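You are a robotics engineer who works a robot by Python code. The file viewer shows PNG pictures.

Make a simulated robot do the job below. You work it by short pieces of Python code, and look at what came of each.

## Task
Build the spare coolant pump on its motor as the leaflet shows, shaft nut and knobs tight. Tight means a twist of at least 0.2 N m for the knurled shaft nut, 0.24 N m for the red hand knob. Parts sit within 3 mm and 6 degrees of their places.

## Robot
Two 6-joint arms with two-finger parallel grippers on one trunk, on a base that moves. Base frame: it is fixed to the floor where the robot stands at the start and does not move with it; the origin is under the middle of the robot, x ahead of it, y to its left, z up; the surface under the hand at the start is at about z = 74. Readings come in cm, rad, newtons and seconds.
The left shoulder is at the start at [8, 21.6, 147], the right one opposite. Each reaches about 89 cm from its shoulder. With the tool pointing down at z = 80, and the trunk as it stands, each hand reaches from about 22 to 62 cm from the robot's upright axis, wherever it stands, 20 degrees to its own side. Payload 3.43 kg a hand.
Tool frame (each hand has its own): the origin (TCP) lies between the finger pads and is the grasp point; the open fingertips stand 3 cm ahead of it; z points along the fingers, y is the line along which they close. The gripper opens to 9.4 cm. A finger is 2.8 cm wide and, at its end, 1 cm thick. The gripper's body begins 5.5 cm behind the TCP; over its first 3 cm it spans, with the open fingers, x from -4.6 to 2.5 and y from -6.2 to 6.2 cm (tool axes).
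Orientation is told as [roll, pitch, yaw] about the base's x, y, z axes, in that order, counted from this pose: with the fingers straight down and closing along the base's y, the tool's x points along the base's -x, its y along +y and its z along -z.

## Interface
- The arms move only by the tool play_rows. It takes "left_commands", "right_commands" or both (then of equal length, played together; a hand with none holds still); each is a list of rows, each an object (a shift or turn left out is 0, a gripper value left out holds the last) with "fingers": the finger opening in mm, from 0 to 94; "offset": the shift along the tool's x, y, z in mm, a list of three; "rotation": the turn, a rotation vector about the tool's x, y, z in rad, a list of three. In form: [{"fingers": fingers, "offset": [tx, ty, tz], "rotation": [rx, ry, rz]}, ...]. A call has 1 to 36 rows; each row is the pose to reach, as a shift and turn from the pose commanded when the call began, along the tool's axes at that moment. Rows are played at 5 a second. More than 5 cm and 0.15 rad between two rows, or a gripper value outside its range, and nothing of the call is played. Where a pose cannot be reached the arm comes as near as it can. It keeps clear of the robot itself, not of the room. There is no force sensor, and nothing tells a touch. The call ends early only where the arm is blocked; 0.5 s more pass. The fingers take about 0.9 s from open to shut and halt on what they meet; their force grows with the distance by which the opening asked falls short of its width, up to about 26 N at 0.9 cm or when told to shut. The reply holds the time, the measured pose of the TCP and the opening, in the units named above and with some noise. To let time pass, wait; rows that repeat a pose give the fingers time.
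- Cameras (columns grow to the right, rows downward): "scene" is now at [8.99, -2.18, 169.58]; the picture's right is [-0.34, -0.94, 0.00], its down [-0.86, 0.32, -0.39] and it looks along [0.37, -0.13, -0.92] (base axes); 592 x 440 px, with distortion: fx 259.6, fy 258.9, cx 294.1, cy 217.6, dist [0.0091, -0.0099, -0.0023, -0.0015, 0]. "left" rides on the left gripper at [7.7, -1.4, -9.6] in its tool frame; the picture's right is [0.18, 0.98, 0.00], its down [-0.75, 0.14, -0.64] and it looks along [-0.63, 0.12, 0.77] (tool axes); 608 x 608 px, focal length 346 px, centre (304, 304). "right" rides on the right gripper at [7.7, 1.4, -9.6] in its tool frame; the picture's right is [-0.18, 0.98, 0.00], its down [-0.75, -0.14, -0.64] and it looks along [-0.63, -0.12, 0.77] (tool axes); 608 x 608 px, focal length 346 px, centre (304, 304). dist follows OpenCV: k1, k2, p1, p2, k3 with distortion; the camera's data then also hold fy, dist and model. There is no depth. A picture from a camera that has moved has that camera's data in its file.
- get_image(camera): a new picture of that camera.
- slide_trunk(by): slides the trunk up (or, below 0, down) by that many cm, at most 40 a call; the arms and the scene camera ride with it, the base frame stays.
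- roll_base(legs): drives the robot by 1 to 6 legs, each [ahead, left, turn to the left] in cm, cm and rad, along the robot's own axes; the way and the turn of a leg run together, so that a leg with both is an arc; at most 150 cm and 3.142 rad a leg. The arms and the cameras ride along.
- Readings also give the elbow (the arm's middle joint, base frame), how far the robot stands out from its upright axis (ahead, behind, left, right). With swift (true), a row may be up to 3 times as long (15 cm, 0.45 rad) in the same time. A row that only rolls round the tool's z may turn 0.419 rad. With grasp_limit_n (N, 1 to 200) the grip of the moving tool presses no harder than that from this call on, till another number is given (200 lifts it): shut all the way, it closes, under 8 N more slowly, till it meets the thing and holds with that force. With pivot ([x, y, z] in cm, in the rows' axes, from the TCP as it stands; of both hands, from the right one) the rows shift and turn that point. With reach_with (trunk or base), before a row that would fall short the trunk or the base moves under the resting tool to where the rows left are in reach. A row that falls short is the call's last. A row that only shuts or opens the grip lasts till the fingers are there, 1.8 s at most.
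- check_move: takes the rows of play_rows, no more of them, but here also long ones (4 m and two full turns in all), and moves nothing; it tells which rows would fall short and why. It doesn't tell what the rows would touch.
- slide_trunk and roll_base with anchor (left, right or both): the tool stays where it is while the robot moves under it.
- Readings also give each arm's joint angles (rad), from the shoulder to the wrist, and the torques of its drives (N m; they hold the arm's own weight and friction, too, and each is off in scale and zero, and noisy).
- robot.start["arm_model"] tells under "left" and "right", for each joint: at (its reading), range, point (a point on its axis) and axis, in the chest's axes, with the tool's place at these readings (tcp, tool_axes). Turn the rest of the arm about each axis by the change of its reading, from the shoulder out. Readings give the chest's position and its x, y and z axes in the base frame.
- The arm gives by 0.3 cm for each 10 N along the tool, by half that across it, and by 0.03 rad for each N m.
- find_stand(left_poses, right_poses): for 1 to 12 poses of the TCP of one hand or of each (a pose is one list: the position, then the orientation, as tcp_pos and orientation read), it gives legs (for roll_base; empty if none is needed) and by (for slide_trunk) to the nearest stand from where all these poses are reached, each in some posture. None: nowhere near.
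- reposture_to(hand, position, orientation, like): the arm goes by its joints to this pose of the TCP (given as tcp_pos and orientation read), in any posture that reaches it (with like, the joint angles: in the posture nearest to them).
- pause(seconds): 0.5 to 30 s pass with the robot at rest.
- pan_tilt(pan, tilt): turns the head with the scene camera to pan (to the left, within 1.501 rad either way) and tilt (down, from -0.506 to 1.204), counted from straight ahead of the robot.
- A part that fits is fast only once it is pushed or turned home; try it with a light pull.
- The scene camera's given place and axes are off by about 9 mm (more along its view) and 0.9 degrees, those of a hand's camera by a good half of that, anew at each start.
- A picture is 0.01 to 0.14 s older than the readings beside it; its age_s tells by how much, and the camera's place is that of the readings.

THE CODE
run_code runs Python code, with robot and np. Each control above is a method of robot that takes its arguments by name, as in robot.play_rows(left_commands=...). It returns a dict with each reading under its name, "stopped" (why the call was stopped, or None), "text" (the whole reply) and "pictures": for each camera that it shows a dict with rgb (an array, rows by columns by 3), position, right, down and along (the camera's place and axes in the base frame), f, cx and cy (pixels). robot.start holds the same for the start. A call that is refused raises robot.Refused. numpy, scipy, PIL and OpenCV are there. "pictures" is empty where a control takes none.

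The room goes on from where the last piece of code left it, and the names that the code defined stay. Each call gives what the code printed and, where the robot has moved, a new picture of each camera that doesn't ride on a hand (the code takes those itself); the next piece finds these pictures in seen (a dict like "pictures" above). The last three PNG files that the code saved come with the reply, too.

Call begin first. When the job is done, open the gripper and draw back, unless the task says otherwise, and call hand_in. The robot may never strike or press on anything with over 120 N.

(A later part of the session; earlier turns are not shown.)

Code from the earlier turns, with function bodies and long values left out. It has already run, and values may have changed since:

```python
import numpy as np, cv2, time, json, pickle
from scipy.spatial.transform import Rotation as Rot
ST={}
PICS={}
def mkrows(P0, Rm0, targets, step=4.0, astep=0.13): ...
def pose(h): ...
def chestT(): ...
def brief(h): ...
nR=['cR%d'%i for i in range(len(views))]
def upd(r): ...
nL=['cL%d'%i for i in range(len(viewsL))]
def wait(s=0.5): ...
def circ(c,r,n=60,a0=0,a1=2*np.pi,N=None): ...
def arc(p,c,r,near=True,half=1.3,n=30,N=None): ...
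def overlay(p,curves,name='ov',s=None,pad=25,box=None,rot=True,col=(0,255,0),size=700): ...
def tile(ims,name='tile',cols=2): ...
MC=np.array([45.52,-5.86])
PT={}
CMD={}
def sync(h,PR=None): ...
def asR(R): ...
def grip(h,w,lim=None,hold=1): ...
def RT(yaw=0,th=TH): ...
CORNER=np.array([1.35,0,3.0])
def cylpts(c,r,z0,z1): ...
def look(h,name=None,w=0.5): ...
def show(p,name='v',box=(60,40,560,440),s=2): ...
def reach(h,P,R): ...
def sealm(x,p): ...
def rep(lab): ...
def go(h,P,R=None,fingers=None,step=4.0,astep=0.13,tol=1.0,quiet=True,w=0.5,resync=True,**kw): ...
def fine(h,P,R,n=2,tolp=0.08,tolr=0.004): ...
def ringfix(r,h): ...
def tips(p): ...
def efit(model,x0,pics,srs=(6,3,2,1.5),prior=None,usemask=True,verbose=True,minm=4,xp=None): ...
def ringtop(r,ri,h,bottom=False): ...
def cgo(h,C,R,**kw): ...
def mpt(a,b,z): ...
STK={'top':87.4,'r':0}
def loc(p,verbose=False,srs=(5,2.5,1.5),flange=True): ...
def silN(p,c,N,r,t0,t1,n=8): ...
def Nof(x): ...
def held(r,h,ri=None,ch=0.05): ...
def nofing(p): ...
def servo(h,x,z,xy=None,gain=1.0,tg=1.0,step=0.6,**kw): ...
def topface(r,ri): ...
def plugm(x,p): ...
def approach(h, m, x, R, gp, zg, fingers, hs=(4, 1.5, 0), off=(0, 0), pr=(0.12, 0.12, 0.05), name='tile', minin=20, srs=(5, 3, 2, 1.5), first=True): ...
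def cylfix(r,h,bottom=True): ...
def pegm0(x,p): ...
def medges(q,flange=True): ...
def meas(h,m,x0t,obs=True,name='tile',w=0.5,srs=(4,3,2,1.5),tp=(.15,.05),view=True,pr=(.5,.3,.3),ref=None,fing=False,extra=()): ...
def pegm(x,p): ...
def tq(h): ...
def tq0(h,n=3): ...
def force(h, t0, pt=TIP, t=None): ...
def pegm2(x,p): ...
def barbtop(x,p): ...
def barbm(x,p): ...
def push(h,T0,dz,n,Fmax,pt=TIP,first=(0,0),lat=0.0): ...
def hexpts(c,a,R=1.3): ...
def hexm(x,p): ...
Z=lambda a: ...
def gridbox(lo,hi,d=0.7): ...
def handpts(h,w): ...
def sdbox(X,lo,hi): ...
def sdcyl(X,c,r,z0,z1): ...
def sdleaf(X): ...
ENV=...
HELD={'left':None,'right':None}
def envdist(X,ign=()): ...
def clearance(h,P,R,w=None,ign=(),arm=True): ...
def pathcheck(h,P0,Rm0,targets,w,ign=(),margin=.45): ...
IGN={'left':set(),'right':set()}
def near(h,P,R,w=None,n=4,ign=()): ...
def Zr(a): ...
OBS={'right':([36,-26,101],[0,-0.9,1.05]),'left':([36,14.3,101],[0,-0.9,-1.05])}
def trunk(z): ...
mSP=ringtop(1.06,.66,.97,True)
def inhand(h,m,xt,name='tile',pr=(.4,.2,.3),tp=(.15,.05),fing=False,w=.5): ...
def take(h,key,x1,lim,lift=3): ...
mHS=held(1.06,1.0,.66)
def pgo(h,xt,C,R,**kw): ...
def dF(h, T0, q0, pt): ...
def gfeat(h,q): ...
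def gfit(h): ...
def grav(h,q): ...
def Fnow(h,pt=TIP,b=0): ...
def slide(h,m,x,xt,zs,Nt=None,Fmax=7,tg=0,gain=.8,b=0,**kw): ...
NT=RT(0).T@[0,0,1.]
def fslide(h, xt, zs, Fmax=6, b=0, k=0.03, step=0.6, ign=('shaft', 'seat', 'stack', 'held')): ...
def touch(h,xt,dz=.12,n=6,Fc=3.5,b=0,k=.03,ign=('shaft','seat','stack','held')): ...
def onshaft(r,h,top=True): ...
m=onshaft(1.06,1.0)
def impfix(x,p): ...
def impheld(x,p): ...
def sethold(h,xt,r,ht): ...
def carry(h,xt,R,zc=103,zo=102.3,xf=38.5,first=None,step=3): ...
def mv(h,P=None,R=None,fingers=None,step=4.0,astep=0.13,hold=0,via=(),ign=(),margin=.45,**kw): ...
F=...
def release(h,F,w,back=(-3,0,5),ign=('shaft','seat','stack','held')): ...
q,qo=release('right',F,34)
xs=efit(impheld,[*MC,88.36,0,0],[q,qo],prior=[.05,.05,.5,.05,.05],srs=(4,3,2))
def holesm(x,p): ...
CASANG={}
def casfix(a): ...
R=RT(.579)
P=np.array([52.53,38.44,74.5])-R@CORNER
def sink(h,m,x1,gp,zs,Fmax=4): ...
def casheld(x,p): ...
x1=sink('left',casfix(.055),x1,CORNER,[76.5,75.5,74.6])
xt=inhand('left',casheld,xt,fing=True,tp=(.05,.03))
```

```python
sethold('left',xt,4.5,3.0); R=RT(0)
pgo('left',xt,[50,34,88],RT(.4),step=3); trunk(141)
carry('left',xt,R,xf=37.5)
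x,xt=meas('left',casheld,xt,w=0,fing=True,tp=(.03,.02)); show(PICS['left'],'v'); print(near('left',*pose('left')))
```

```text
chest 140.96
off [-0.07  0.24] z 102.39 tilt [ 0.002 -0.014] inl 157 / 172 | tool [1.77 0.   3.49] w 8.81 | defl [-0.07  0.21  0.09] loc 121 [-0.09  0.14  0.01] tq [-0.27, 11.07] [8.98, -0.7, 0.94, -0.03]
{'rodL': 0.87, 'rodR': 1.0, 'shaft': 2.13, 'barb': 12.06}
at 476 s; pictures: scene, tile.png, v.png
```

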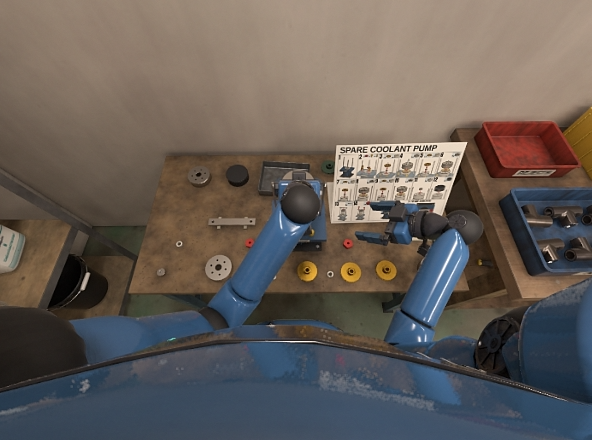

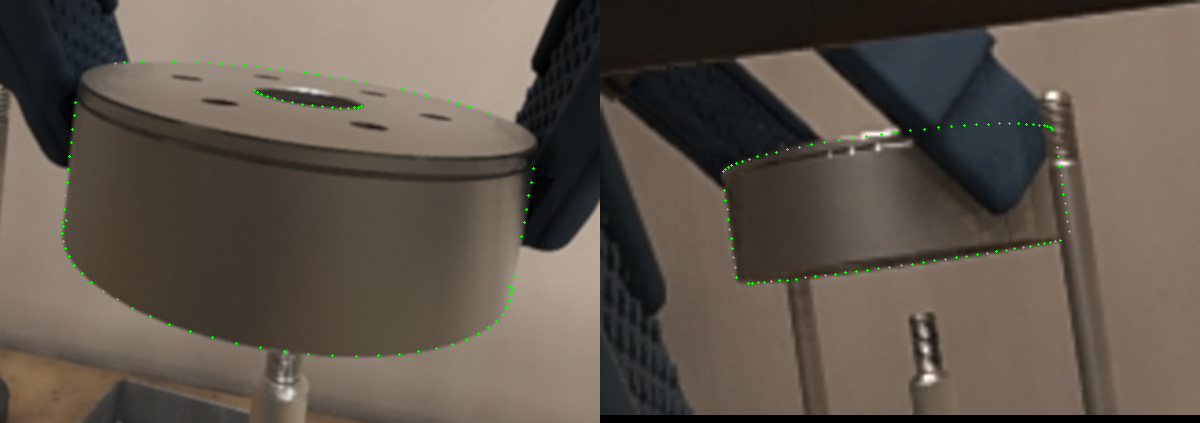

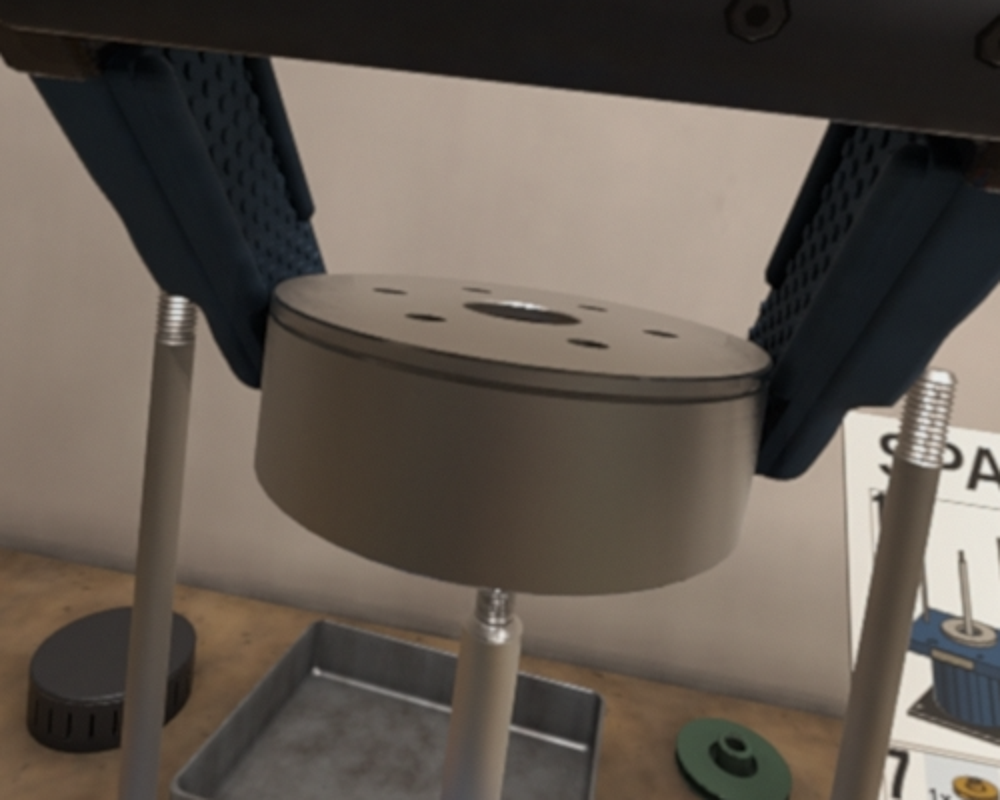

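```python
b=tq0('left',2)-grav('left',ST['left_joint angles'])
x,xt=slide('left',casheld,x,xt,[100.5,98.7,97,95,93,91,89.8,88.8,88.1],b=b,fing=True,tp=(.02,.02),pr=(.1,.05,.1),tg=.6,Fmax=4,obs=False)
if abs(x[2]-88.1)<.3:
    x,xt=slide('left',casheld,x,xt,[87.85,87.55],b=b,fing=True,tp=(.02,.02),pr=(.1,.05,.1),tg=.3,Fmax=4,obs=False,gain=.6)
```

```text
off [-0.03 -0.03] z 100.41 tilt [ 0.001 -0.003] inl 88 / 93 | tool [ 1.76 -0.    3.49] w 8.81 | defl [-0.08  0.14  0.  ] loc 151 [-0.17  0.1   0.02] tq [-0.13, 10.57] [8.65, -0.73, 0.91, -0.03]
      F [-0.2 -0.2  0.2]
off [ 0.06 -0.05] z 98.77 tilt [ 0.001 -0.003] inl 88 / 93 | tool [ 1.77 -0.    3.49] w 8.81 | defl [-0.01  0.09  0.07] loc 145 [-0.16  0.06 -0.  ] tq [-0.22, 11.24] [8.72, -0.72, 0.89, -0.01]
      F [-0.1 -0.  -0.1]
off [-0.03 -0.01] z 97.01 tilt [0.002 0.006] inl 77 / 89 | tool [ 1.76 -0.    3.5 ] w 8.81 | defl [-0.05  0.11  0.08] loc 135 [-0.07  0.02  0.07] tq [-0.26, 10.75] [8.72, -0.78, 0.89, -0.09]
      F [-0.3 -0.2  0.1]
off [ 0. -0.] z 94.93 tilt [0.001 0.   ] inl 72 / 84 | tool [ 1.77 -0.01  3.49] w 8.81 | defl [-0.03  0.1   0.01] loc 122 [-0.15 -0.04  0.04] tq [-0.2, 10.89] [9.16, -0.73, 0.83, -0.08]
      F [ 0.4 -0.2 -0.6]
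off [-0.13 -0.05] z 93.10 tilt [0.001 0.001] inl 83 / 87 | tool [ 1.78 -0.01  3.48] w 8.81 | defl [-0.14  0.06  0.12] loc 110 [-0.1  -0.02 -0.02] tq [0.04, 10.34] [9.19, -0.81, 0.87, -0.08]
      F [-0.3 -0.3 -0.2]
off [-0.03  0.07] z 90.90 tilt [0.001 0.001] inl 83 / 88 | tool [ 1.78 -0.01  3.48] w 8.81 | defl [-0.15  0.14  0.01] loc 106 [-0.08  0.08  0.06] tq [-0.17, 10.51] [9.54, -0.8, 0.83, -0.03]
      F [ 0.6 -0.3 -1.1]
off [-0.04  0.  ] z 89.84 tilt [0.001 0.001] inl 84 / 90 | tool [ 1.78 -0.01  3.48] w 8.81 | defl [-0.17  0.14  0.06] loc 82 [-0.21  0.04  0.11] tq [-0.13, 10.28] [8.96, -0.85, 0.75, -0.01]
      F [-0.2 -0.4  0.1]
off [ 0.09 -0.01] z 88.77 tilt [-0.008  0.001] inl 75 / 85 | tool [ 1.77 -0.01  3.49] w 8.81 | defl [-0.11  0.12  0.02] loc 92 [-0.03  0.02  0.1 ] tq [0.63, 10.5] [9.56, -0.81, 0.76, -0.01]
      F [-0.4 -0.6 -0.4]
off [-0.02 -0.04] z 88.07 tilt [0.003 0.003] inl 81 / 86 | tool [ 1.77 -0.01  3.49] w 8.81 | defl [-0.13  0.09  0.  ] loc 71 [-0.04  0.06  0.02] tq [-0.42, 10.24] [9.19, -0.82, 0.75, -0.03]
      F [ 0.5 -0.2 -0.6]
off [-0.07 -0.02] z 87.96 tilt [0.003 0.001] inl 79 / 88 | tool [ 1.77 -0.01  3.49] w 8.81 | defl [-0.19  0.08  0.11] loc 71 [-0.14  0.08  0.12] tq [-0.39, 10.05] [9.52, -0.79, 0.79, -0.03]
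      F [ 0.9 -0.2 -1.1]
off [ 0.05 -0.02] z 87.52 tilt [-0.004  0.001] inl 68 / 82 | tool [ 1.77 -0.01  3.48] w 8.81 | defl [-0.12  0.07  0.07] loc 72 [-0.14  0.   -0.02] tq [-0.14, 9.87] [9.49, -0.87, 0.78, -0.07]
      F [ 0.5 -0.5 -0.9]
at 494 s; pictures: scene, tile.png
```

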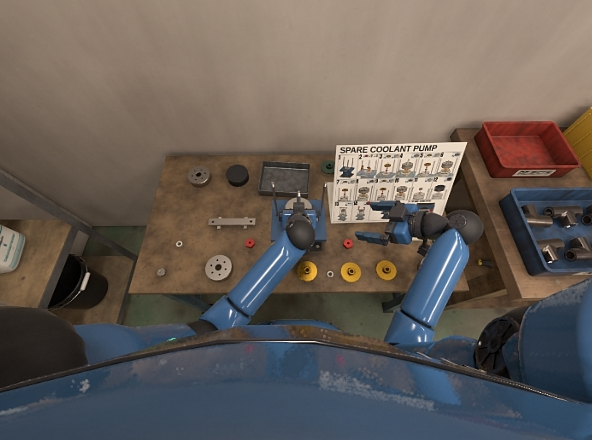

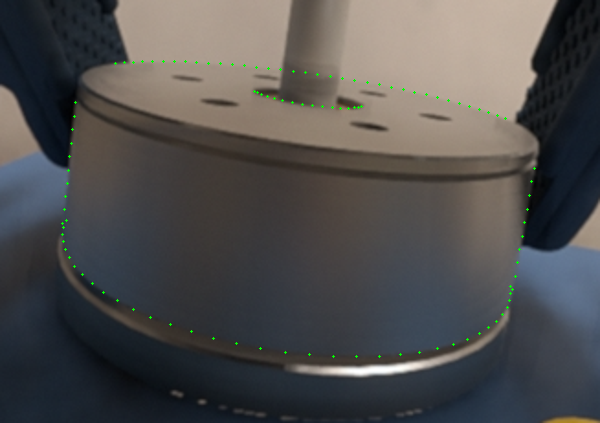

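```python
c,F=touch('left',xt,b=b,Fc=4.5,n=5)
q,qo=release('left',F-[0,0,2],94,back=(-2.5,0,5),ign=('shaft','seat','stack','held','barb'))
mC=casfix(np.pi/6); xs=efit(casheld,[*MC,87.36,0,0],[q,qo],prior=[.2,.2,.5,.05,.05],srs=(4,3,2))
xh=efit(holesm,[*xs[:2],xs[2]+3,np.pi/6,2.6,.3],[q],prior=[.1,.1,.1,.3,.01,.01],srs=(3,2))
tile([overlay(a,casheld(xs,a),name=None,size=650,pad=45) for a in(q,qo)])
STK['top']=90.4; ENV['stack']=('c',MC,4.5,86,90.37)
```

```text
off [0.   0.07] z 87.40 F [ 0.9 -0.8 -1.2]
  off [0.03 0.05] z 87.40 F [ 1.4 -0.7  2.2]
  off [-0.02  0.04] z 87.40 F [0.4 0.  5.6]
fit [45.447 -5.848 87.385 -0.004 -0.009] n 176 inl 106 med 0.43
fit [45.493 -5.82  90.386  0.529  2.597  0.303] n 72 inl 72 med 0.1
at 500 s; pictures: scene, tile.png
```

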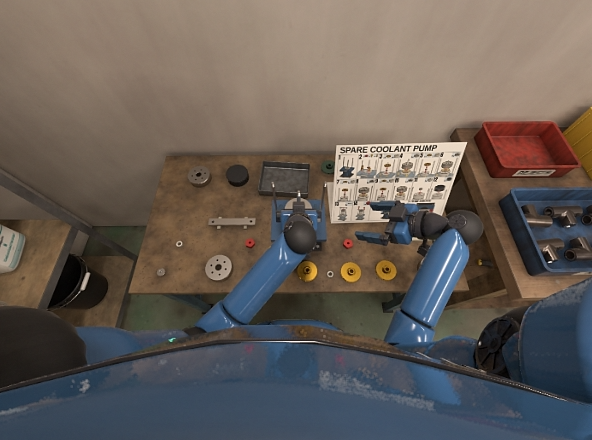

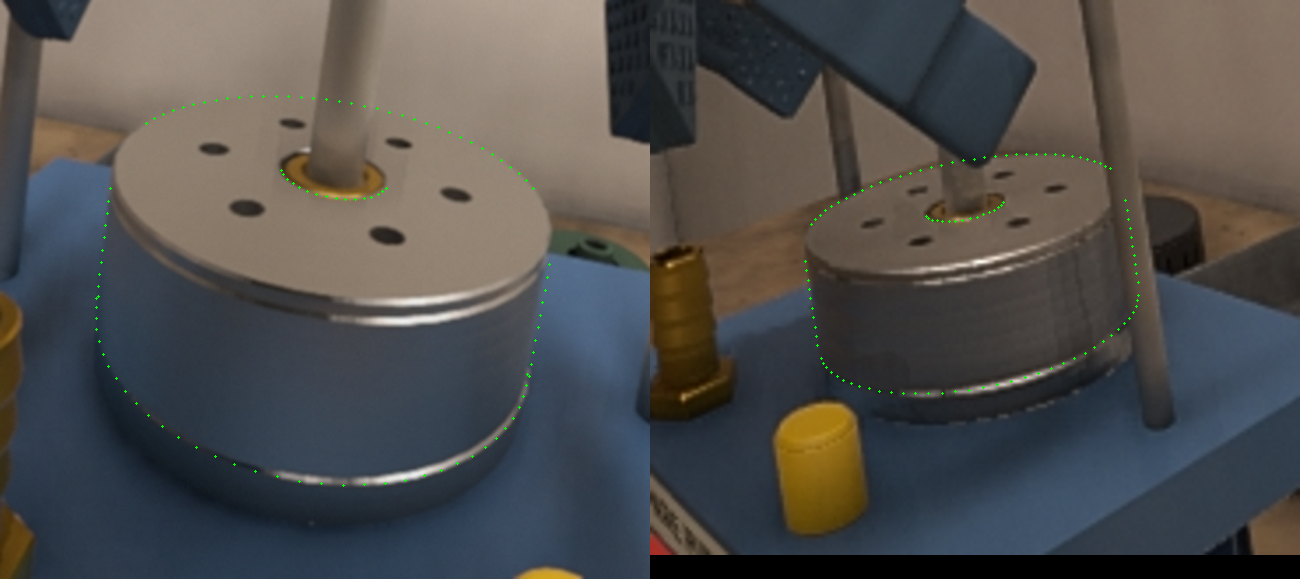

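```python
mv('left',CMD['left'][0]+[-6,0,5],ign=('shaft',)); R=RT(.2)
P=np.array([39.99,37.7,74.1])-R@CORNER; print(reach('left',P,R),near('left',P,R,4))
cgo('left',[37,14,97],RT(0),w=0); cgo('left',[39,35,86],R,fingers=40,resync=False); IGN['left']={'table','spB'}
x1=approach('left',mSP,[39.99,37.7,74.0],R,CORNER,74.07,40,hs=(4.5,2.5,1.1,0),pr=(.08,.12,.05),minin=14)
xt=take('left','spB',x1,14); xt=inhand('left',mHS,xt,name='t2',tp=(.04,.04))
```

```text
(array([ 0.64, -0.14,  0.  ,  1.41,  0.55, -0.61, -0.79]), 1.01) {'table': 0.06, 'spB': 0.9, 'nut': 3.49, 'casC': 6.17}
dz 4.5 part [40.01 37.75 74.02] inl 72 / 77 grip pt - goal [-0.02  0.06  0.18] rot [-0.  1. -2.]
dz 2.5 part [40.04 37.7  74.03] inl 76 / 82 grip pt - goal [ 0.   -0.04 -0.01] rot [2. 0. 6.]
dz 1.1 part [39.99 37.66 74.01] inl 66 / 80 grip pt - goal [-0.04  0.01 -0.17] rot [ 2.  1. -1.]
dz 0 part [39.98 37.65 74.01] inl 64 / 83 grip pt - goal [-0.01 -0.   -0.03] rot [ 1.  1. -3.]
width 1.93
expected [1.37 0.   3.03]
in hand [1.29 0.   3.15] tilt [-0.008 -0.002] inl 60 / 86 w 1.93
at 515 s; pictures: scene, tile.png, t2.png
```

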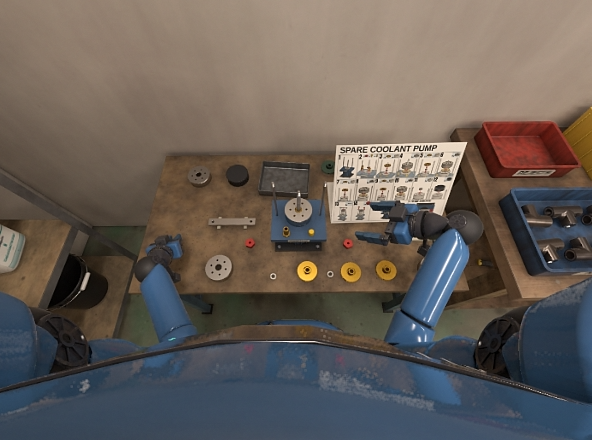

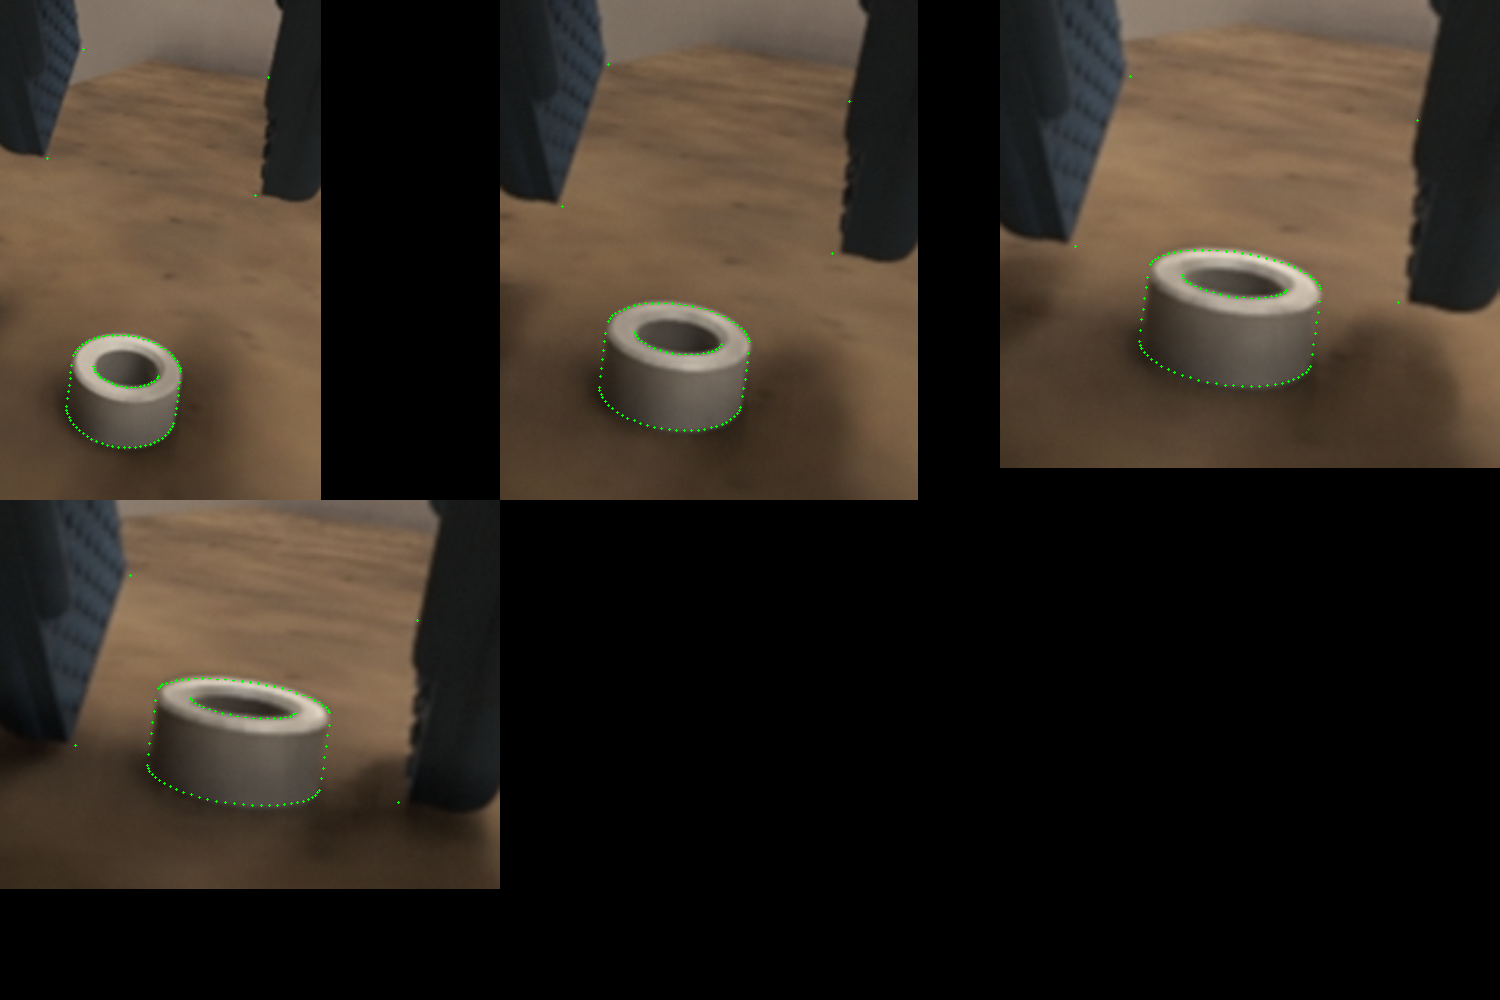

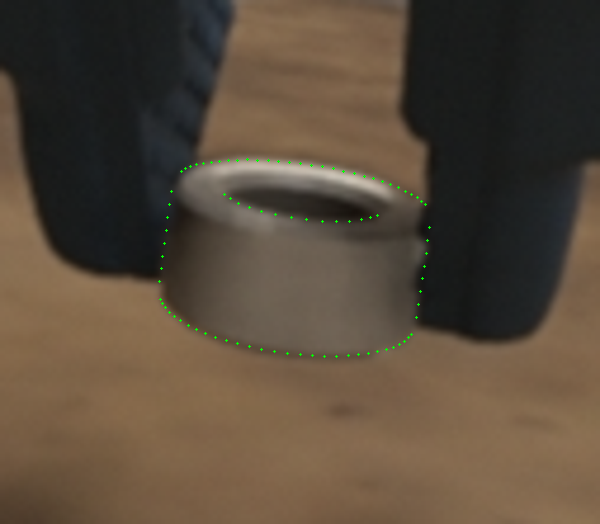

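```python
def put_ring(h,m,xt,zrest,Nt,kw,zs=(101.2,99.9,99.35,98.6),tg=0):
    x,xt=meas(h,m,(xt[0],Nt if Nt is not None else xt[1]),w=0,**kw)
    if np.abs(x[3:5]).max()>.06 or np.linalg.norm(x[:2]-MC)>.6: raise RuntimeError('check the part')
    b=tq0(h,2)-grav(h,ST[h+'_joint angles']); zs=[z for z in zs if z>zrest+.25]
    x,xt=slide(h,m,x,xt,zs,Nt=Nt,b=b,Fmax=5,tg=tg,**kw)
    if abs(x[2]-zs[-1])>.3: raise RuntimeError('stuck')
    F=np.zeros(3)
    if zs[-1]>zrest+.6:
        n=int(np.ceil((zs[-1]-zrest-.3)/2)); c,F=fslide(h,xt,np.linspace(zs[-1],zrest+.3,n+1)[1:],b=b)
        if F[2]>6: raise RuntimeError('contact too early')
    c,F=touch(h,xt,b=b)
    if abs(c[2]-zrest)>.2: raise RuntimeError('rest height off')
    return c,F
sethold('left',xt,1.06,1.0); R=RT(0)
carry('left',xt,R,first=([39,32,88],R),xf=39)
c,F=put_ring('left',mHS,xt,90.38,NT,dict(tp=(.02,.02)))
q,qo=release('left',F,34); m=onshaft(1.06,1.0); xs=efit(m,[*MC,90.38],[q,qo],prior=[.04,.04,.5],srs=(4,3,2))
tile([overlay(a,m(xs,a),name=None,size=600,pad=45) for a in(q,qo)],'t2'); STK['top']=91.4
```

```text
NOTE: ["left hand out of reach, approached as far as the arm can: row 5 (row 5: the arm would meet the robot's body; short by 0.8 cm and 0.017 rad)"]
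NOTE: ["left hand out of reach, approached as far as the arm can: row 1 (row 1: the arm would meet the robot's body; short by 2.7 cm and 0.0 rad)"]
left t 516.6 P [37.76 32.54 90.49] rpy [ 0.002 -0.785  0.014] w 1.93 q [ 0.6  -0.28  0.    1.96  0.47 -1.03 -0.69] 
Traceback (most recent call last):
  File "code82", line 16, in <module>
    carry('left',xt,R,first=([39,32,88],R),xf=39)
    ~~~~~^^^^^^^^^^^^^^^^^^^^^^^^^^^^^^^^^^^^^^^^
  File "code72", line 7, in carry
    pgo(h,xt,[xf,MC[1]+s*15,zc],R,w=0,step=step,resync=first is None); pgo(h,xt,[xf,MC[1],zc],R,resync=False,step=step)
    ~~~^^^^^^^^^^^^^^^^^^^^^^^^^^^^^^^^^^^^^^^^^^^^^^^^^^^^^^^^^^^^^^
  File "code67", line 3, in pgo
    R=asR(R); go(h,np.array(C,float)-R@xt[0],R,**kw)
              ~~^^^^^^^^^^^^^^^^^^^^^^^^^^^^^^^^^^^^
RuntimeError: fell short: [  0.081  23.398 -15.652]
at 517 s; pictures: scene
```

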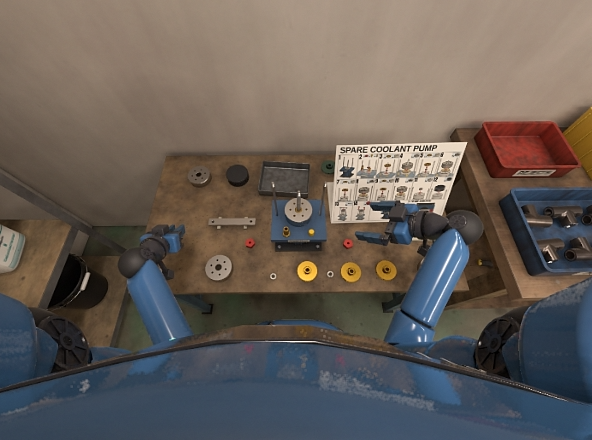

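```python
lib19=r'''
_mv2=mv
def mv(h,P=None,R=None,fingers=None,step=4.0,astep=0.13,hold=0,via=(),ign=(),margin=.45,**kw):
    P0,Rm0=CMD[h]; Pb=P0 if P is None else np.array(P,float); Rb=Rm0 if R is None else asR(R)
    if np.linalg.norm(Pb-P0)>2.5 or Rot.from_matrix(Rm0.T@Rb).magnitude()>.15:
        t=robot.check_move(**{h+'_commands':mkrows(P0,Rm0,[(np.array(a,float),asR(b)) for a,b in via]+[(Pb,Rb)],4,.14)})['text']
        if 'every row is in reach' not in t: raise RuntimeError(t)
    return _mv2(h,P,R,fingers,step,astep,hold,via,ign,margin,**kw)
'''
exec(lib19); open('lib19.py','w').write(lib19)
wait(); pgo('left',xt,[46,28,90],R,step=3); pgo('left',xt,[43,16,97],R,step=3); carry('left',xt,R,xf=39.5)
c,F=put_ring('left',mHS,xt,90.38,NT,dict(tp=(.02,.02)))
q,qo=release('left',F,34); m=onshaft(1.06,1.0); xs=efit(m,[*MC,90.38],[q,qo],prior=[.04,.04,.5],srs=(4,3,2))
tile([overlay(a,m(xs,a),name=None,size=600,pad=45) for a in(q,qo)],'t2'); STK['top']=91.4
```

```text
off [-0.31 -0.02] z 102.24 tilt [0.014 0.001] inl 94 / 146 | tool [ 1.36 -0.    3.1 ] w 1.93 | defl [-0.23 -0.   -0.05] loc 138 [-0.11  0.06  0.05] tq [-0.33, 9.43] [7.01, -0.36, 0.5, -0.03]
off [-0.04  0.04] z 101.16 tilt [0.019 0.003] inl 88 / 146 | tool [1.34 0.   3.14] w 1.93 | defl [-0.25  0.04 -0.08] loc 153 [-0.13  0.05  0.05] tq [-0.35, 9.44] [7.19, -0.38, 0.45, -0.07]
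      F [ 1.3 -0.1 -0.9]
off [0.04 0.01] z 99.83 tilt [-0.006 -0.004] inl 80 / 133 | tool [1.32 0.01 3.14] w 1.93 | defl [-0.21  0.04 -0.16] loc 177 [-0.11  0.09 -0.02] tq [-0.36, 9.62] [7.31, -0.42, 0.49, -0.03]
      F [ 1.1 -0.  -1. ]
off [ 0.04 -0.01] z 99.44 tilt [ 0.002 -0.002] inl 71 / 142 | tool [1.34 0.01 3.14] w 1.93 | defl [-0.17  0.03 -0.05] loc 178 [-0.08  0.    0.01] tq [-0.17, 9.62] [7.53, -0.44, 0.42, -0.06]
      F [ 1.5 -0.4 -1.4]
off [ 0.   -0.01] z 98.60 tilt [0.008 0.001] inl 89 / 136 | tool [1.33 0.01 3.12] w 1.93 | defl [-0.17  0.02 -0.07] loc 178 [-0.09  0.02  0.02] tq [0.15, 9.35] [7.1, -0.35, 0.47, -0.04]
      F [0.  0.  0.1]
  off [-0.02  0.06] z 96.58 F [2.7 0.1 0.2] w 1.93
  off [ 0.06 -0.01] z 94.73 F [-0.1 -0.2 -1. ] w 1.93
  off [-0.02 -0.01] z 92.57 F [ 0.8  0.  -0.4] w 1.93
  off [ 0.07 -0.  ] z 90.71 F [-0.5 -0.1 -2.3] w 1.93
  off [0.07 0.08] z 90.69 F [ 0.5 -0.3 -0.9]
  off [0.07 0.07] z 90.47 F [ 0.4 -0.1 -1.1]
  off [0.06 0.06] z 90.39 F [ 0.7 -0.4 -0.2]
  off [0.07 0.06] z 90.35 F [ 2.  -0.1 -1.4]
  off [0.06 0.05] z 90.38 F [0.1 0.4 4.1]
fit [45.559 -5.83  90.31 ] n 109 inl 66 med 0.52
at 548 s; pictures: scene, tile.png, t2.png
```

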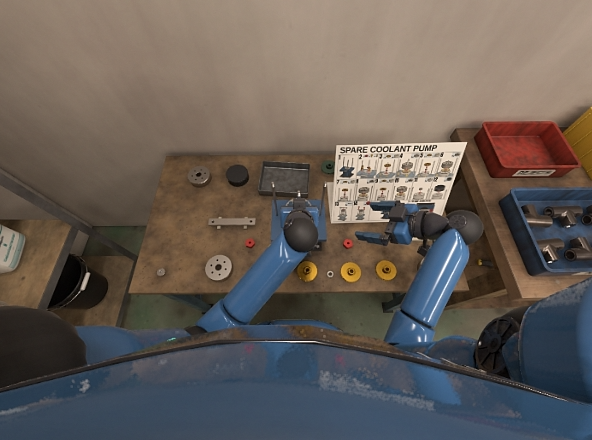

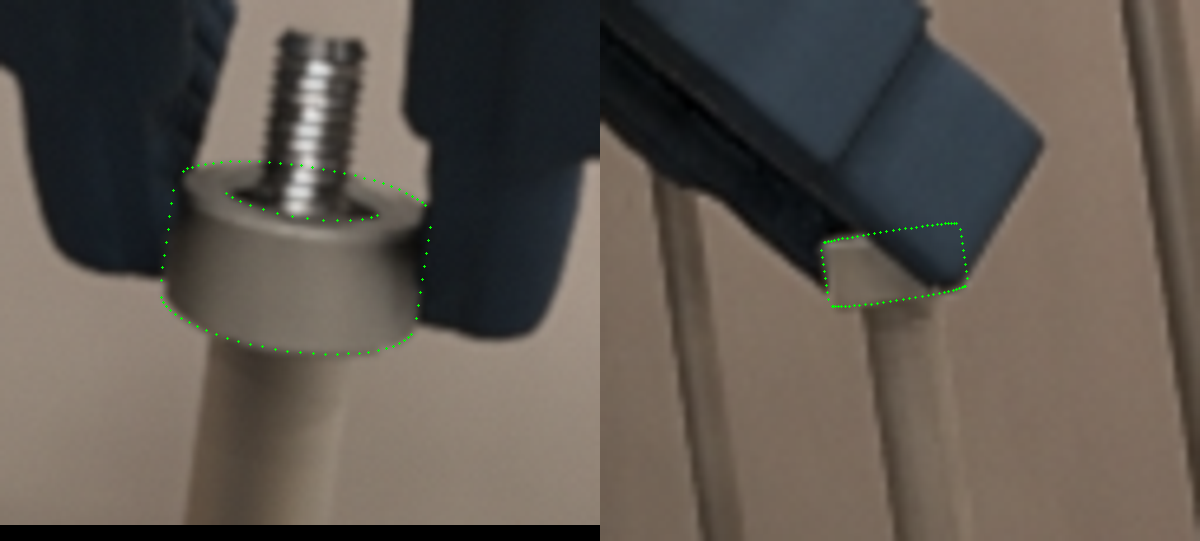

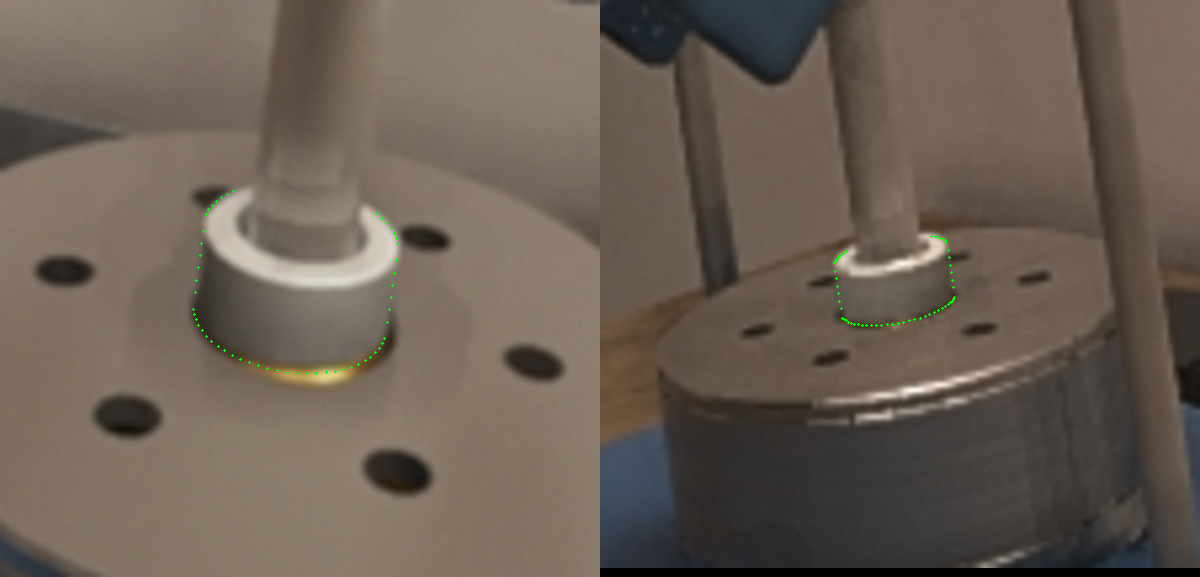

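```python
mv('left',CMD['left'][0]+[-3,0,5],ign=('shaft',)); go('left',[37,10,101],[0,-.8,-.6],fingers=94,w=0,margin=1); go('left',*OBS['left'],resync=False)
def base(dx,dy=0,anchor=None):
    kw={} if anchor is None else {'anchor':anchor}
    r=upd(robot.roll_base(legs=[[float(dx),float(dy),0.0]],**kw)); wait(1)
    print('base',chestT()[0].round(1),ST['robot x, y, heading'],r['stopped']); sync('left'); sync('right')
base(-8,anchor='both'); brief('left'); brief('right')
q=loc(look('left'),True); qo=loc(look('right','obs',0),True)
R=RT(0)
for k,c in (('impA',(29.6,-8.8)),('impB',(29.1,-23.95)),('impD',(29.66,-36.35))):
    for yaw in (0,.4,-.4):
        R=RT(yaw); P=np.array([*c,75.1])-R@CORNER; print(k,yaw,reach('right',P,R),near('right',P,R,4,3,ign=(k,k+'h','table')))
```

```text
base [-13.8  -3.5 141. ] [-14.46, -1.0, -0.195] None
left t 555.6 P [ 36.2   14.18 100.97] rpy [-0.003 -0.898 -1.047] w 9.38 q [ 0.29  0.03  0.    1.94  0.87 -1.64 -1.12] 
right t 555.6 P [ 35.74 -26.04 100.9 ] rpy [ 0.003 -0.906  1.048] w 9.42 q [ 0.42  0.06  0.    1.89  0.92 -1.73 -1.21] 
fit [0.025 0.008 0.082 0.    0.001 0.001] n 306 inl 280 med 0.34
fit [-0.033 -0.01   0.091 -0.001  0.001  0.   ] n 296 inl 256 med 0.15
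impA 0 (array([-0.69, -0.21,  0.  ,  1.5 , -0.7 , -0.77,  1.07]), 0.94) {'spD': 3.59, 'mbase': 5.54, 'spC': 7.36}
impA 0.4 (array([-0.45, -0.27,  0.  ,  1.55, -0.08, -0.5 ,  0.1 ]), 0.88) {'spD': 3.5, 'mbase': 4.57, 'mbody': 7.27}
impA -0.4 (array([-0.82, -0.07,  0.  ,  1.37, -0.82, -1.13,  1.52]), 0.87) {'spD': 3.86, 'mbase': 4.57, 'mbody': 6.37}
impB 0 (array([-0.06, -0.37,  0.  ,  1.63, -0.09, -0.48,  0.13]), 0.78) {'spD': 3.05, 'impD': 5.78, 'knobR': 6.51}
impB 0.4 (array([ 0.23, -0.33,  0.  ,  1.6 ,  0.69, -0.72, -1.04]), 0.83) {'spD': 3.17, 'impD': 5.34, 'knobR': 5.52}
impB -0.4 (array([-0.34, -0.31,  0.  ,  1.59, -0.74, -0.79,  1.14]), 0.84) {'spD': 2.86, 'knobR': 5.55, 'impD': 5.71}
impD 0 (array([ 0.51, -0.28,  0.  ,  1.57,  0.6 , -0.66, -0.88]), 0.87) {'impB': 5.62, 'casD': 7.76, 'impBh': 7.95}
impD 0.4 (array([ 0.69, -0.17,  0.  ,  1.47,  0.81, -1.04, -1.42]), 0.97) {'impB': 5.76, 'casD': 5.99, 'impBh': 7.98}
impD -0.4 (array([ 0.24, -0.31,  0.  ,  1.59, -0.24, -0.51,  0.32]), 0.84) {'impB': 5.3, 'impBh': 6.88, 'casD': 7.7}
at 556 s; pictures: scene
```

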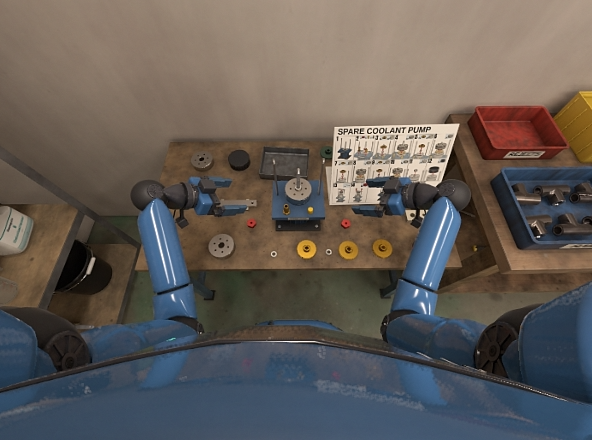

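```python
xA=efit(impfix,[29.6,-8.8,73.96],['f2'],prior=[.3,.3,.03],srs=(5,3,2,1.5)); xB=efit(impfix,[29.1,-23.95,73.96],['f2','cR5','cR6','cR10'],prior=[.3,.3,.03],srs=(5,3,2,1.5))
R=RT(0); cgo('right',[32,-20,96],RT(.3),w=0); cgo('right',[29.6,-9,84],R,fingers=40,resync=False); IGN['right']={'impA','impAh'}
x1=approach('right',impfix,xA,R,CORNER,75.08,40,hs=(4,2.4,1.2,0),pr=(.08,.12,.05),minin=20)
xt=take('right','impA',x1,22,lift=1.5); xt=inhand('right',impheld,xt,fing=True,name='t2')
```

```text
fit [29.582 -8.817 73.967] n 93 inl 79 med 0.21
fit [ 29.062 -23.992  73.999] n 246 inl 233 med 0.21
dz 4 part [29.66 -8.87 74.  ] inl 84 / 88 grip pt - goal [-0.17 -0.08  0.12] rot [-3.  1. -2.]
dz 2.4 part [29.63 -8.8  73.98] inl 88 / 94 grip pt - goal [ 0.08  0.07 -0.14] rot [ 7. -1. -4.]
dz 1.2 part [29.64 -8.77 74.  ] inl 83 / 97 grip pt - goal [ 0.11 -0.06  0.04] rot [-1.  0. -2.]
dz 0 part [29.63 -8.79 74.02] inl 52 / 71 grip pt - goal [-0.08  0.05 -0.  ] rot [-1. -1. -3.]
width 2.07
expected [2.05 0.   3.81]
in hand [2.05 0.02 3.8 ] tilt [-0.003  0.002] inl 65 / 75 w 2.07
at 568 s; pictures: scene, tile.png, t2.png
```

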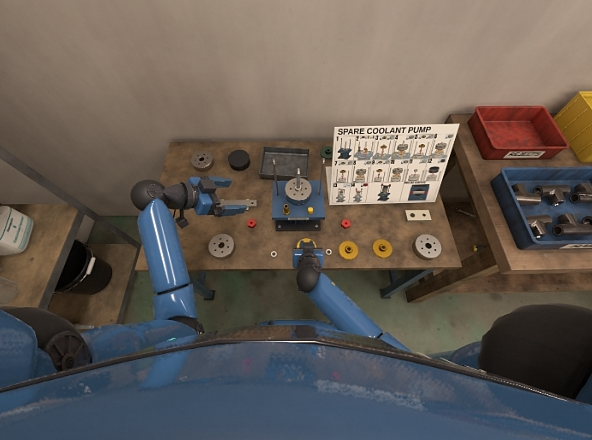

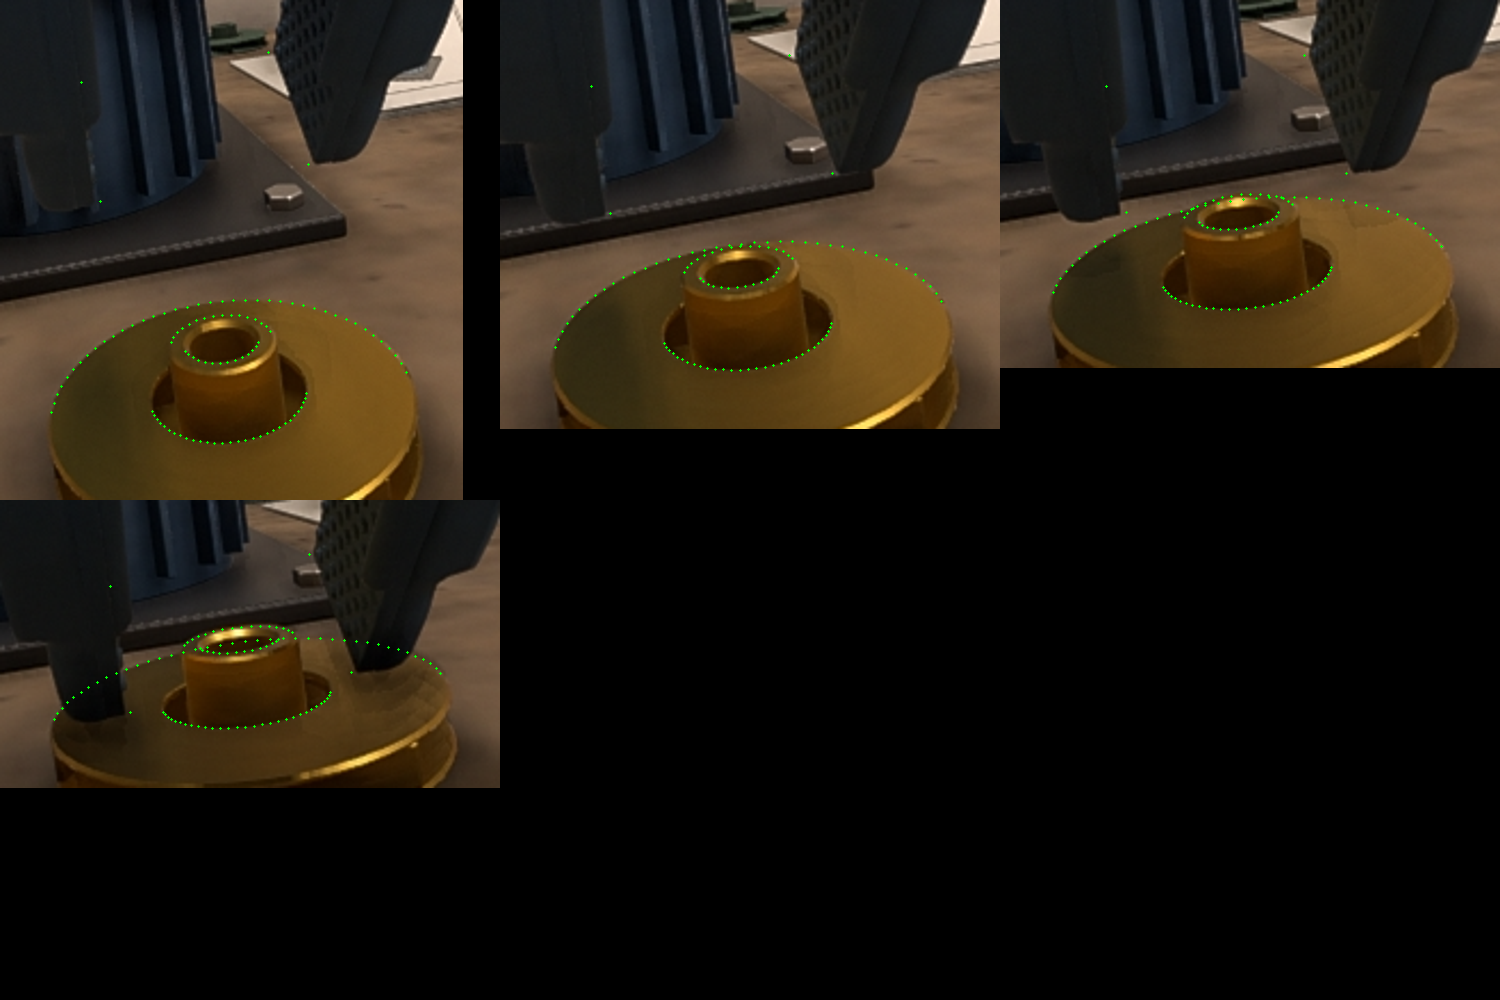

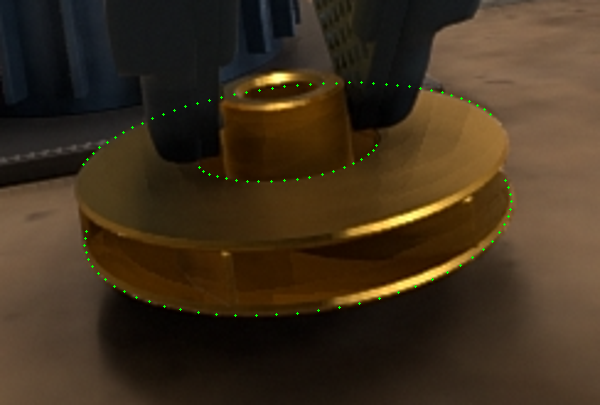

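```python
sethold('right',xt,3.5,1.0); R=RT(0)
pgo('right',xt,[29.8,-9,93],R,step=2.5,w=0); pgo('right',xt,[37,MC[1],103],R,step=2.5,resync=False); pgo('right',xt,[*MC,102.3],R,step=2)
c,F=put_ring('right',impheld,xt,91.37,None,dict(tp=(.03,.02),fing=True),zs=(101.2,99.9,99.3,98.6,97.6),tg=.5)
q,qo=release('right',F,34); xs=efit(impheld,[*MC,91.36,0,0],[q,qo],prior=[.05,.05,.5,.05,.05],srs=(4,3,2))
tile([overlay(a,impheld(xs,a),name=None,size=600,pad=45) for a in(q,qo)],'t2'); STK['top']=93.4; ENV['stack']=('c',MC,4.5,86,92.4)
```

```text
off [-0.02 -0.09] z 102.55 tilt [0.    0.005] inl 110 / 150 | tool [2.03 0.01 3.84] w 2.07 | defl [-0.05 -0.08  0.27] loc 129 [-0.04 -0.03  0.08] tq [-0.08, 13.89] [7.3, -0.41, 0.95, -0.01]
off [-0.04 -0.04] z 101.25 tilt [-0.004  0.01 ] inl 109 / 160 | tool [ 2.03 -0.    3.82] w 2.07 | defl [-0.08 -0.08  0.31] loc 151 [0.04 0.02 0.09] tq [-0.28, 14.13] [7.46, -0.41, 0.93, -0.02]
      F [ 0.4 -0.  -0.4]
off [ 0.   -0.05] z 99.89 tilt [ 0.006 -0.004] inl 105 / 152 | tool [2.05 0.02 3.8 ] w 2.07 | defl [-0.03 -0.16  0.3 ] loc 161 [-0.02 -0.06  0.11] tq [-0.14, 13.98] [7.61, -0.42, 0.92, -0.01]
      F [ 0.4  0.1 -0.4]
off [0.01 0.05] z 99.34 tilt [ 0.003 -0.009] inl 109 / 155 | tool [2.09 0.02 3.74] w 2.07 | defl [ 0.03 -0.1   0.31] loc 168 [ 0.04 -0.02  0.14] tq [-0.15, 13.64] [7.79, -0.44, 0.92, -0.02]
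      F [ 0.6  0.2 -0.6]
off [-0.05  0.01] z 98.53 tilt [ 0.007 -0.004] inl 101 / 156 | tool [2.1  0.03 3.72] w 2.07 | defl [ 0.01 -0.08  0.24] loc 175 [-0.03  0.01  0.01] tq [-0.68, 12.79] [7.84, -0.53, 0.83, 0.03]
      F [ 1.5  0.3 -0.8]
off [0.03 0.03] z 97.64 tilt [ 0.007 -0.001] inl 114 / 149 | tool [2.09 0.02 3.74] w 2.07 | defl [ 0.04 -0.06  0.29] loc 177 [0.03 0.01 0.06] tq [0.01, 13.95] [7.75, -0.48, 1.09, 0.0]
      F [-0.9 -0.1 -0. ]
  off [-0.02  0.03] z 95.62 F [ 0.2  0.  -0.2] w 2.07
  off [0.03 0.01] z 93.66 F [-0.4 -0.1 -0.7] w 2.07
  off [-0.05  0.01] z 91.68 F [ 0.1  0.1 -0.3] w 2.07
  off [-0.01  0.01] z 91.62 F [ 0.4  0.1 -0.4]
  off [0.02 0.02] z 91.45 F [-0.1  0.1  0.1]
  off [0.04 0.01] z 91.37 F [-0.1 -0.1 -0.5]
  off [-0.    0.02] z 91.34 F [ 1.5 -0.1  3.3]
  off [-0.01  0.02] z 91.33 F [ 0.3 -0.5  5.9]
fit [45.51  -5.862 91.35   0.007 -0.003] n 193 inl 133 med 0.27
at 596 s; pictures: scene, tile.png, t2.png
```

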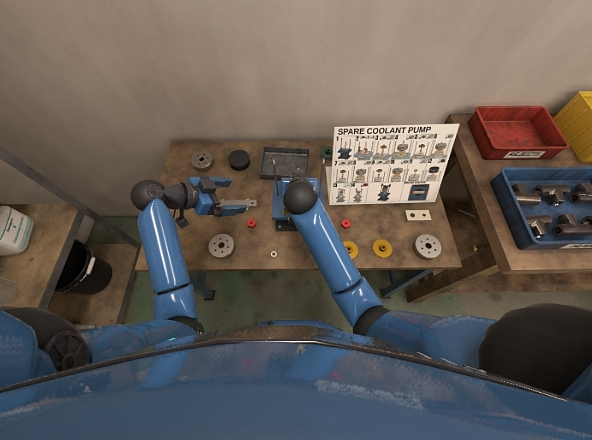

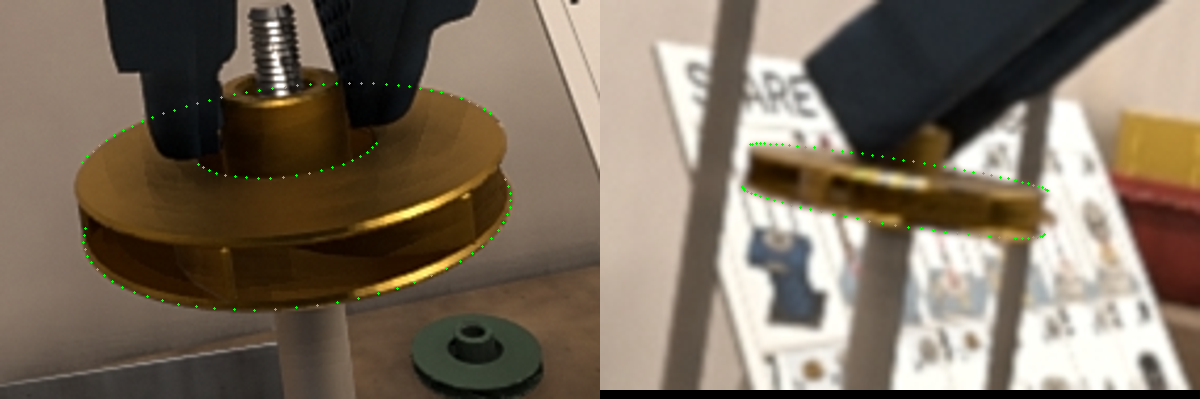

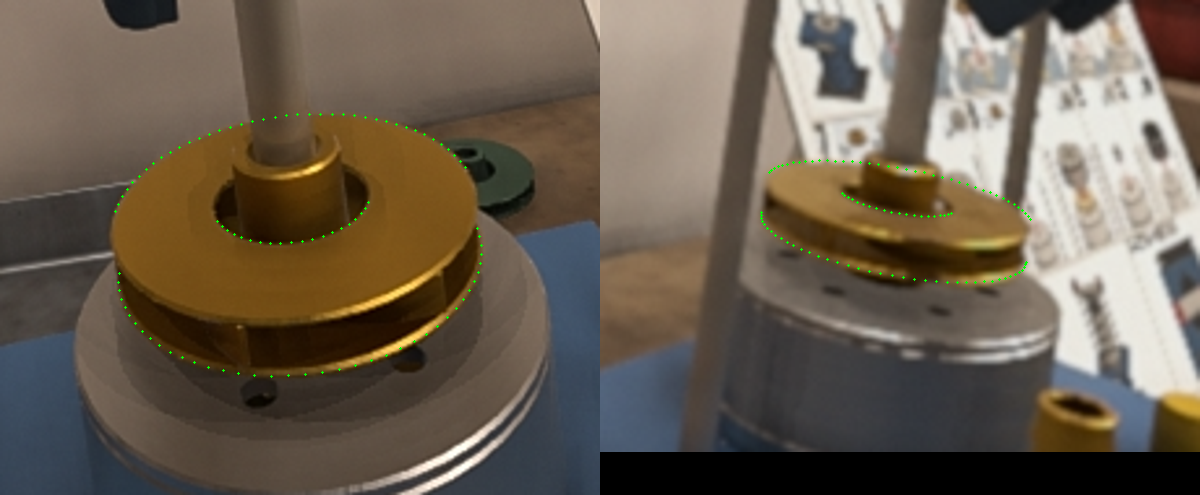

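```python
def toobs(h):
    s=1 if h=='left' else -1
    mv(h,CMD[h][0]+[-5,0,0],ign=('shaft',)); go(h,[36,MC[1]+s*15,101],[0,-.8,-s*.6],fingers=94,w=0,margin=.8); go(h,*OBS[h],resync=False)
def pick_cas(h,key,c,ang,yaw,zh=84):
    R=RT(yaw); cgo(h,[c[0],c[1],zh],R,fingers=94); IGN[h]={key,'table'}; m=casfix(ang)
    x1=approach(h,m,[c[0],c[1],74.0],R,CORNER,74.5,94,hs=(6,4,3.0),pr=(.12,.12,.05),minin=40)
    x1=sink(h,m,x1,CORNER,[76.5,75.5,74.6])
    xt=take(h,key,x1,200,lift=1.5); xt=inhand(h,casheld,xt,fing=True,tp=(.05,.03),name='t2'); sethold(h,xt,4.5,3.0); return xt
toobs('right')
R=RT(-.257); P=np.array([30.48,21.6,74.5])-R@CORNER; print(reach('left',P,R),near('left',P,R,9.4))
cgo('left',[33,19,93],RT(-.5),w=0)
xt=pick_cas('left','casC',(30.48,21.6),.267,-.257)
```

```text
(array([ 0.35, -0.29,  0.  ,  1.55,  0.68, -0.69, -1.01]), 0.86) {'casC': 0.2, 'table': 0.46, 'knobL': 7.53, 'nut': 11.15}
dz 6 part [30.41 21.6  73.99] inl 114 / 122 grip pt - goal [0.05 0.09 0.04] rot [1. 3. 3.]
dz 4 part [30.4  21.57 74.01] inl 136 / 142 grip pt - goal [0.09 0.07 0.08] rot [1. 2. 3.]
dz 3.0 part [30.46 21.66 73.97] inl 130 / 131 grip pt - goal [-0.04 -0.05 -0.04] rot [ 0. -5. -6.]
 z 76.59 off [0.01 0.01] in tool y -0.02 inl 121 F [ 0.6  0.3 -0.6]
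 z 75.47 off [-0.02  0.1 ] in tool y -0.09 inl 118 F [-0.7  0.2  1. ]
 z 74.59 off [0.02 0.  ] in tool y -0.01 inl 105 F [ 1.2 -0.5 -0.7]
width 8.83
expected [1.76 0.   3.39]
in hand [ 1.7  -0.02  3.4 ] tilt [-0.003  0.002] inl 84 / 91 w 8.83
at 615 s; pictures: scene, tile.png, t2.png
```

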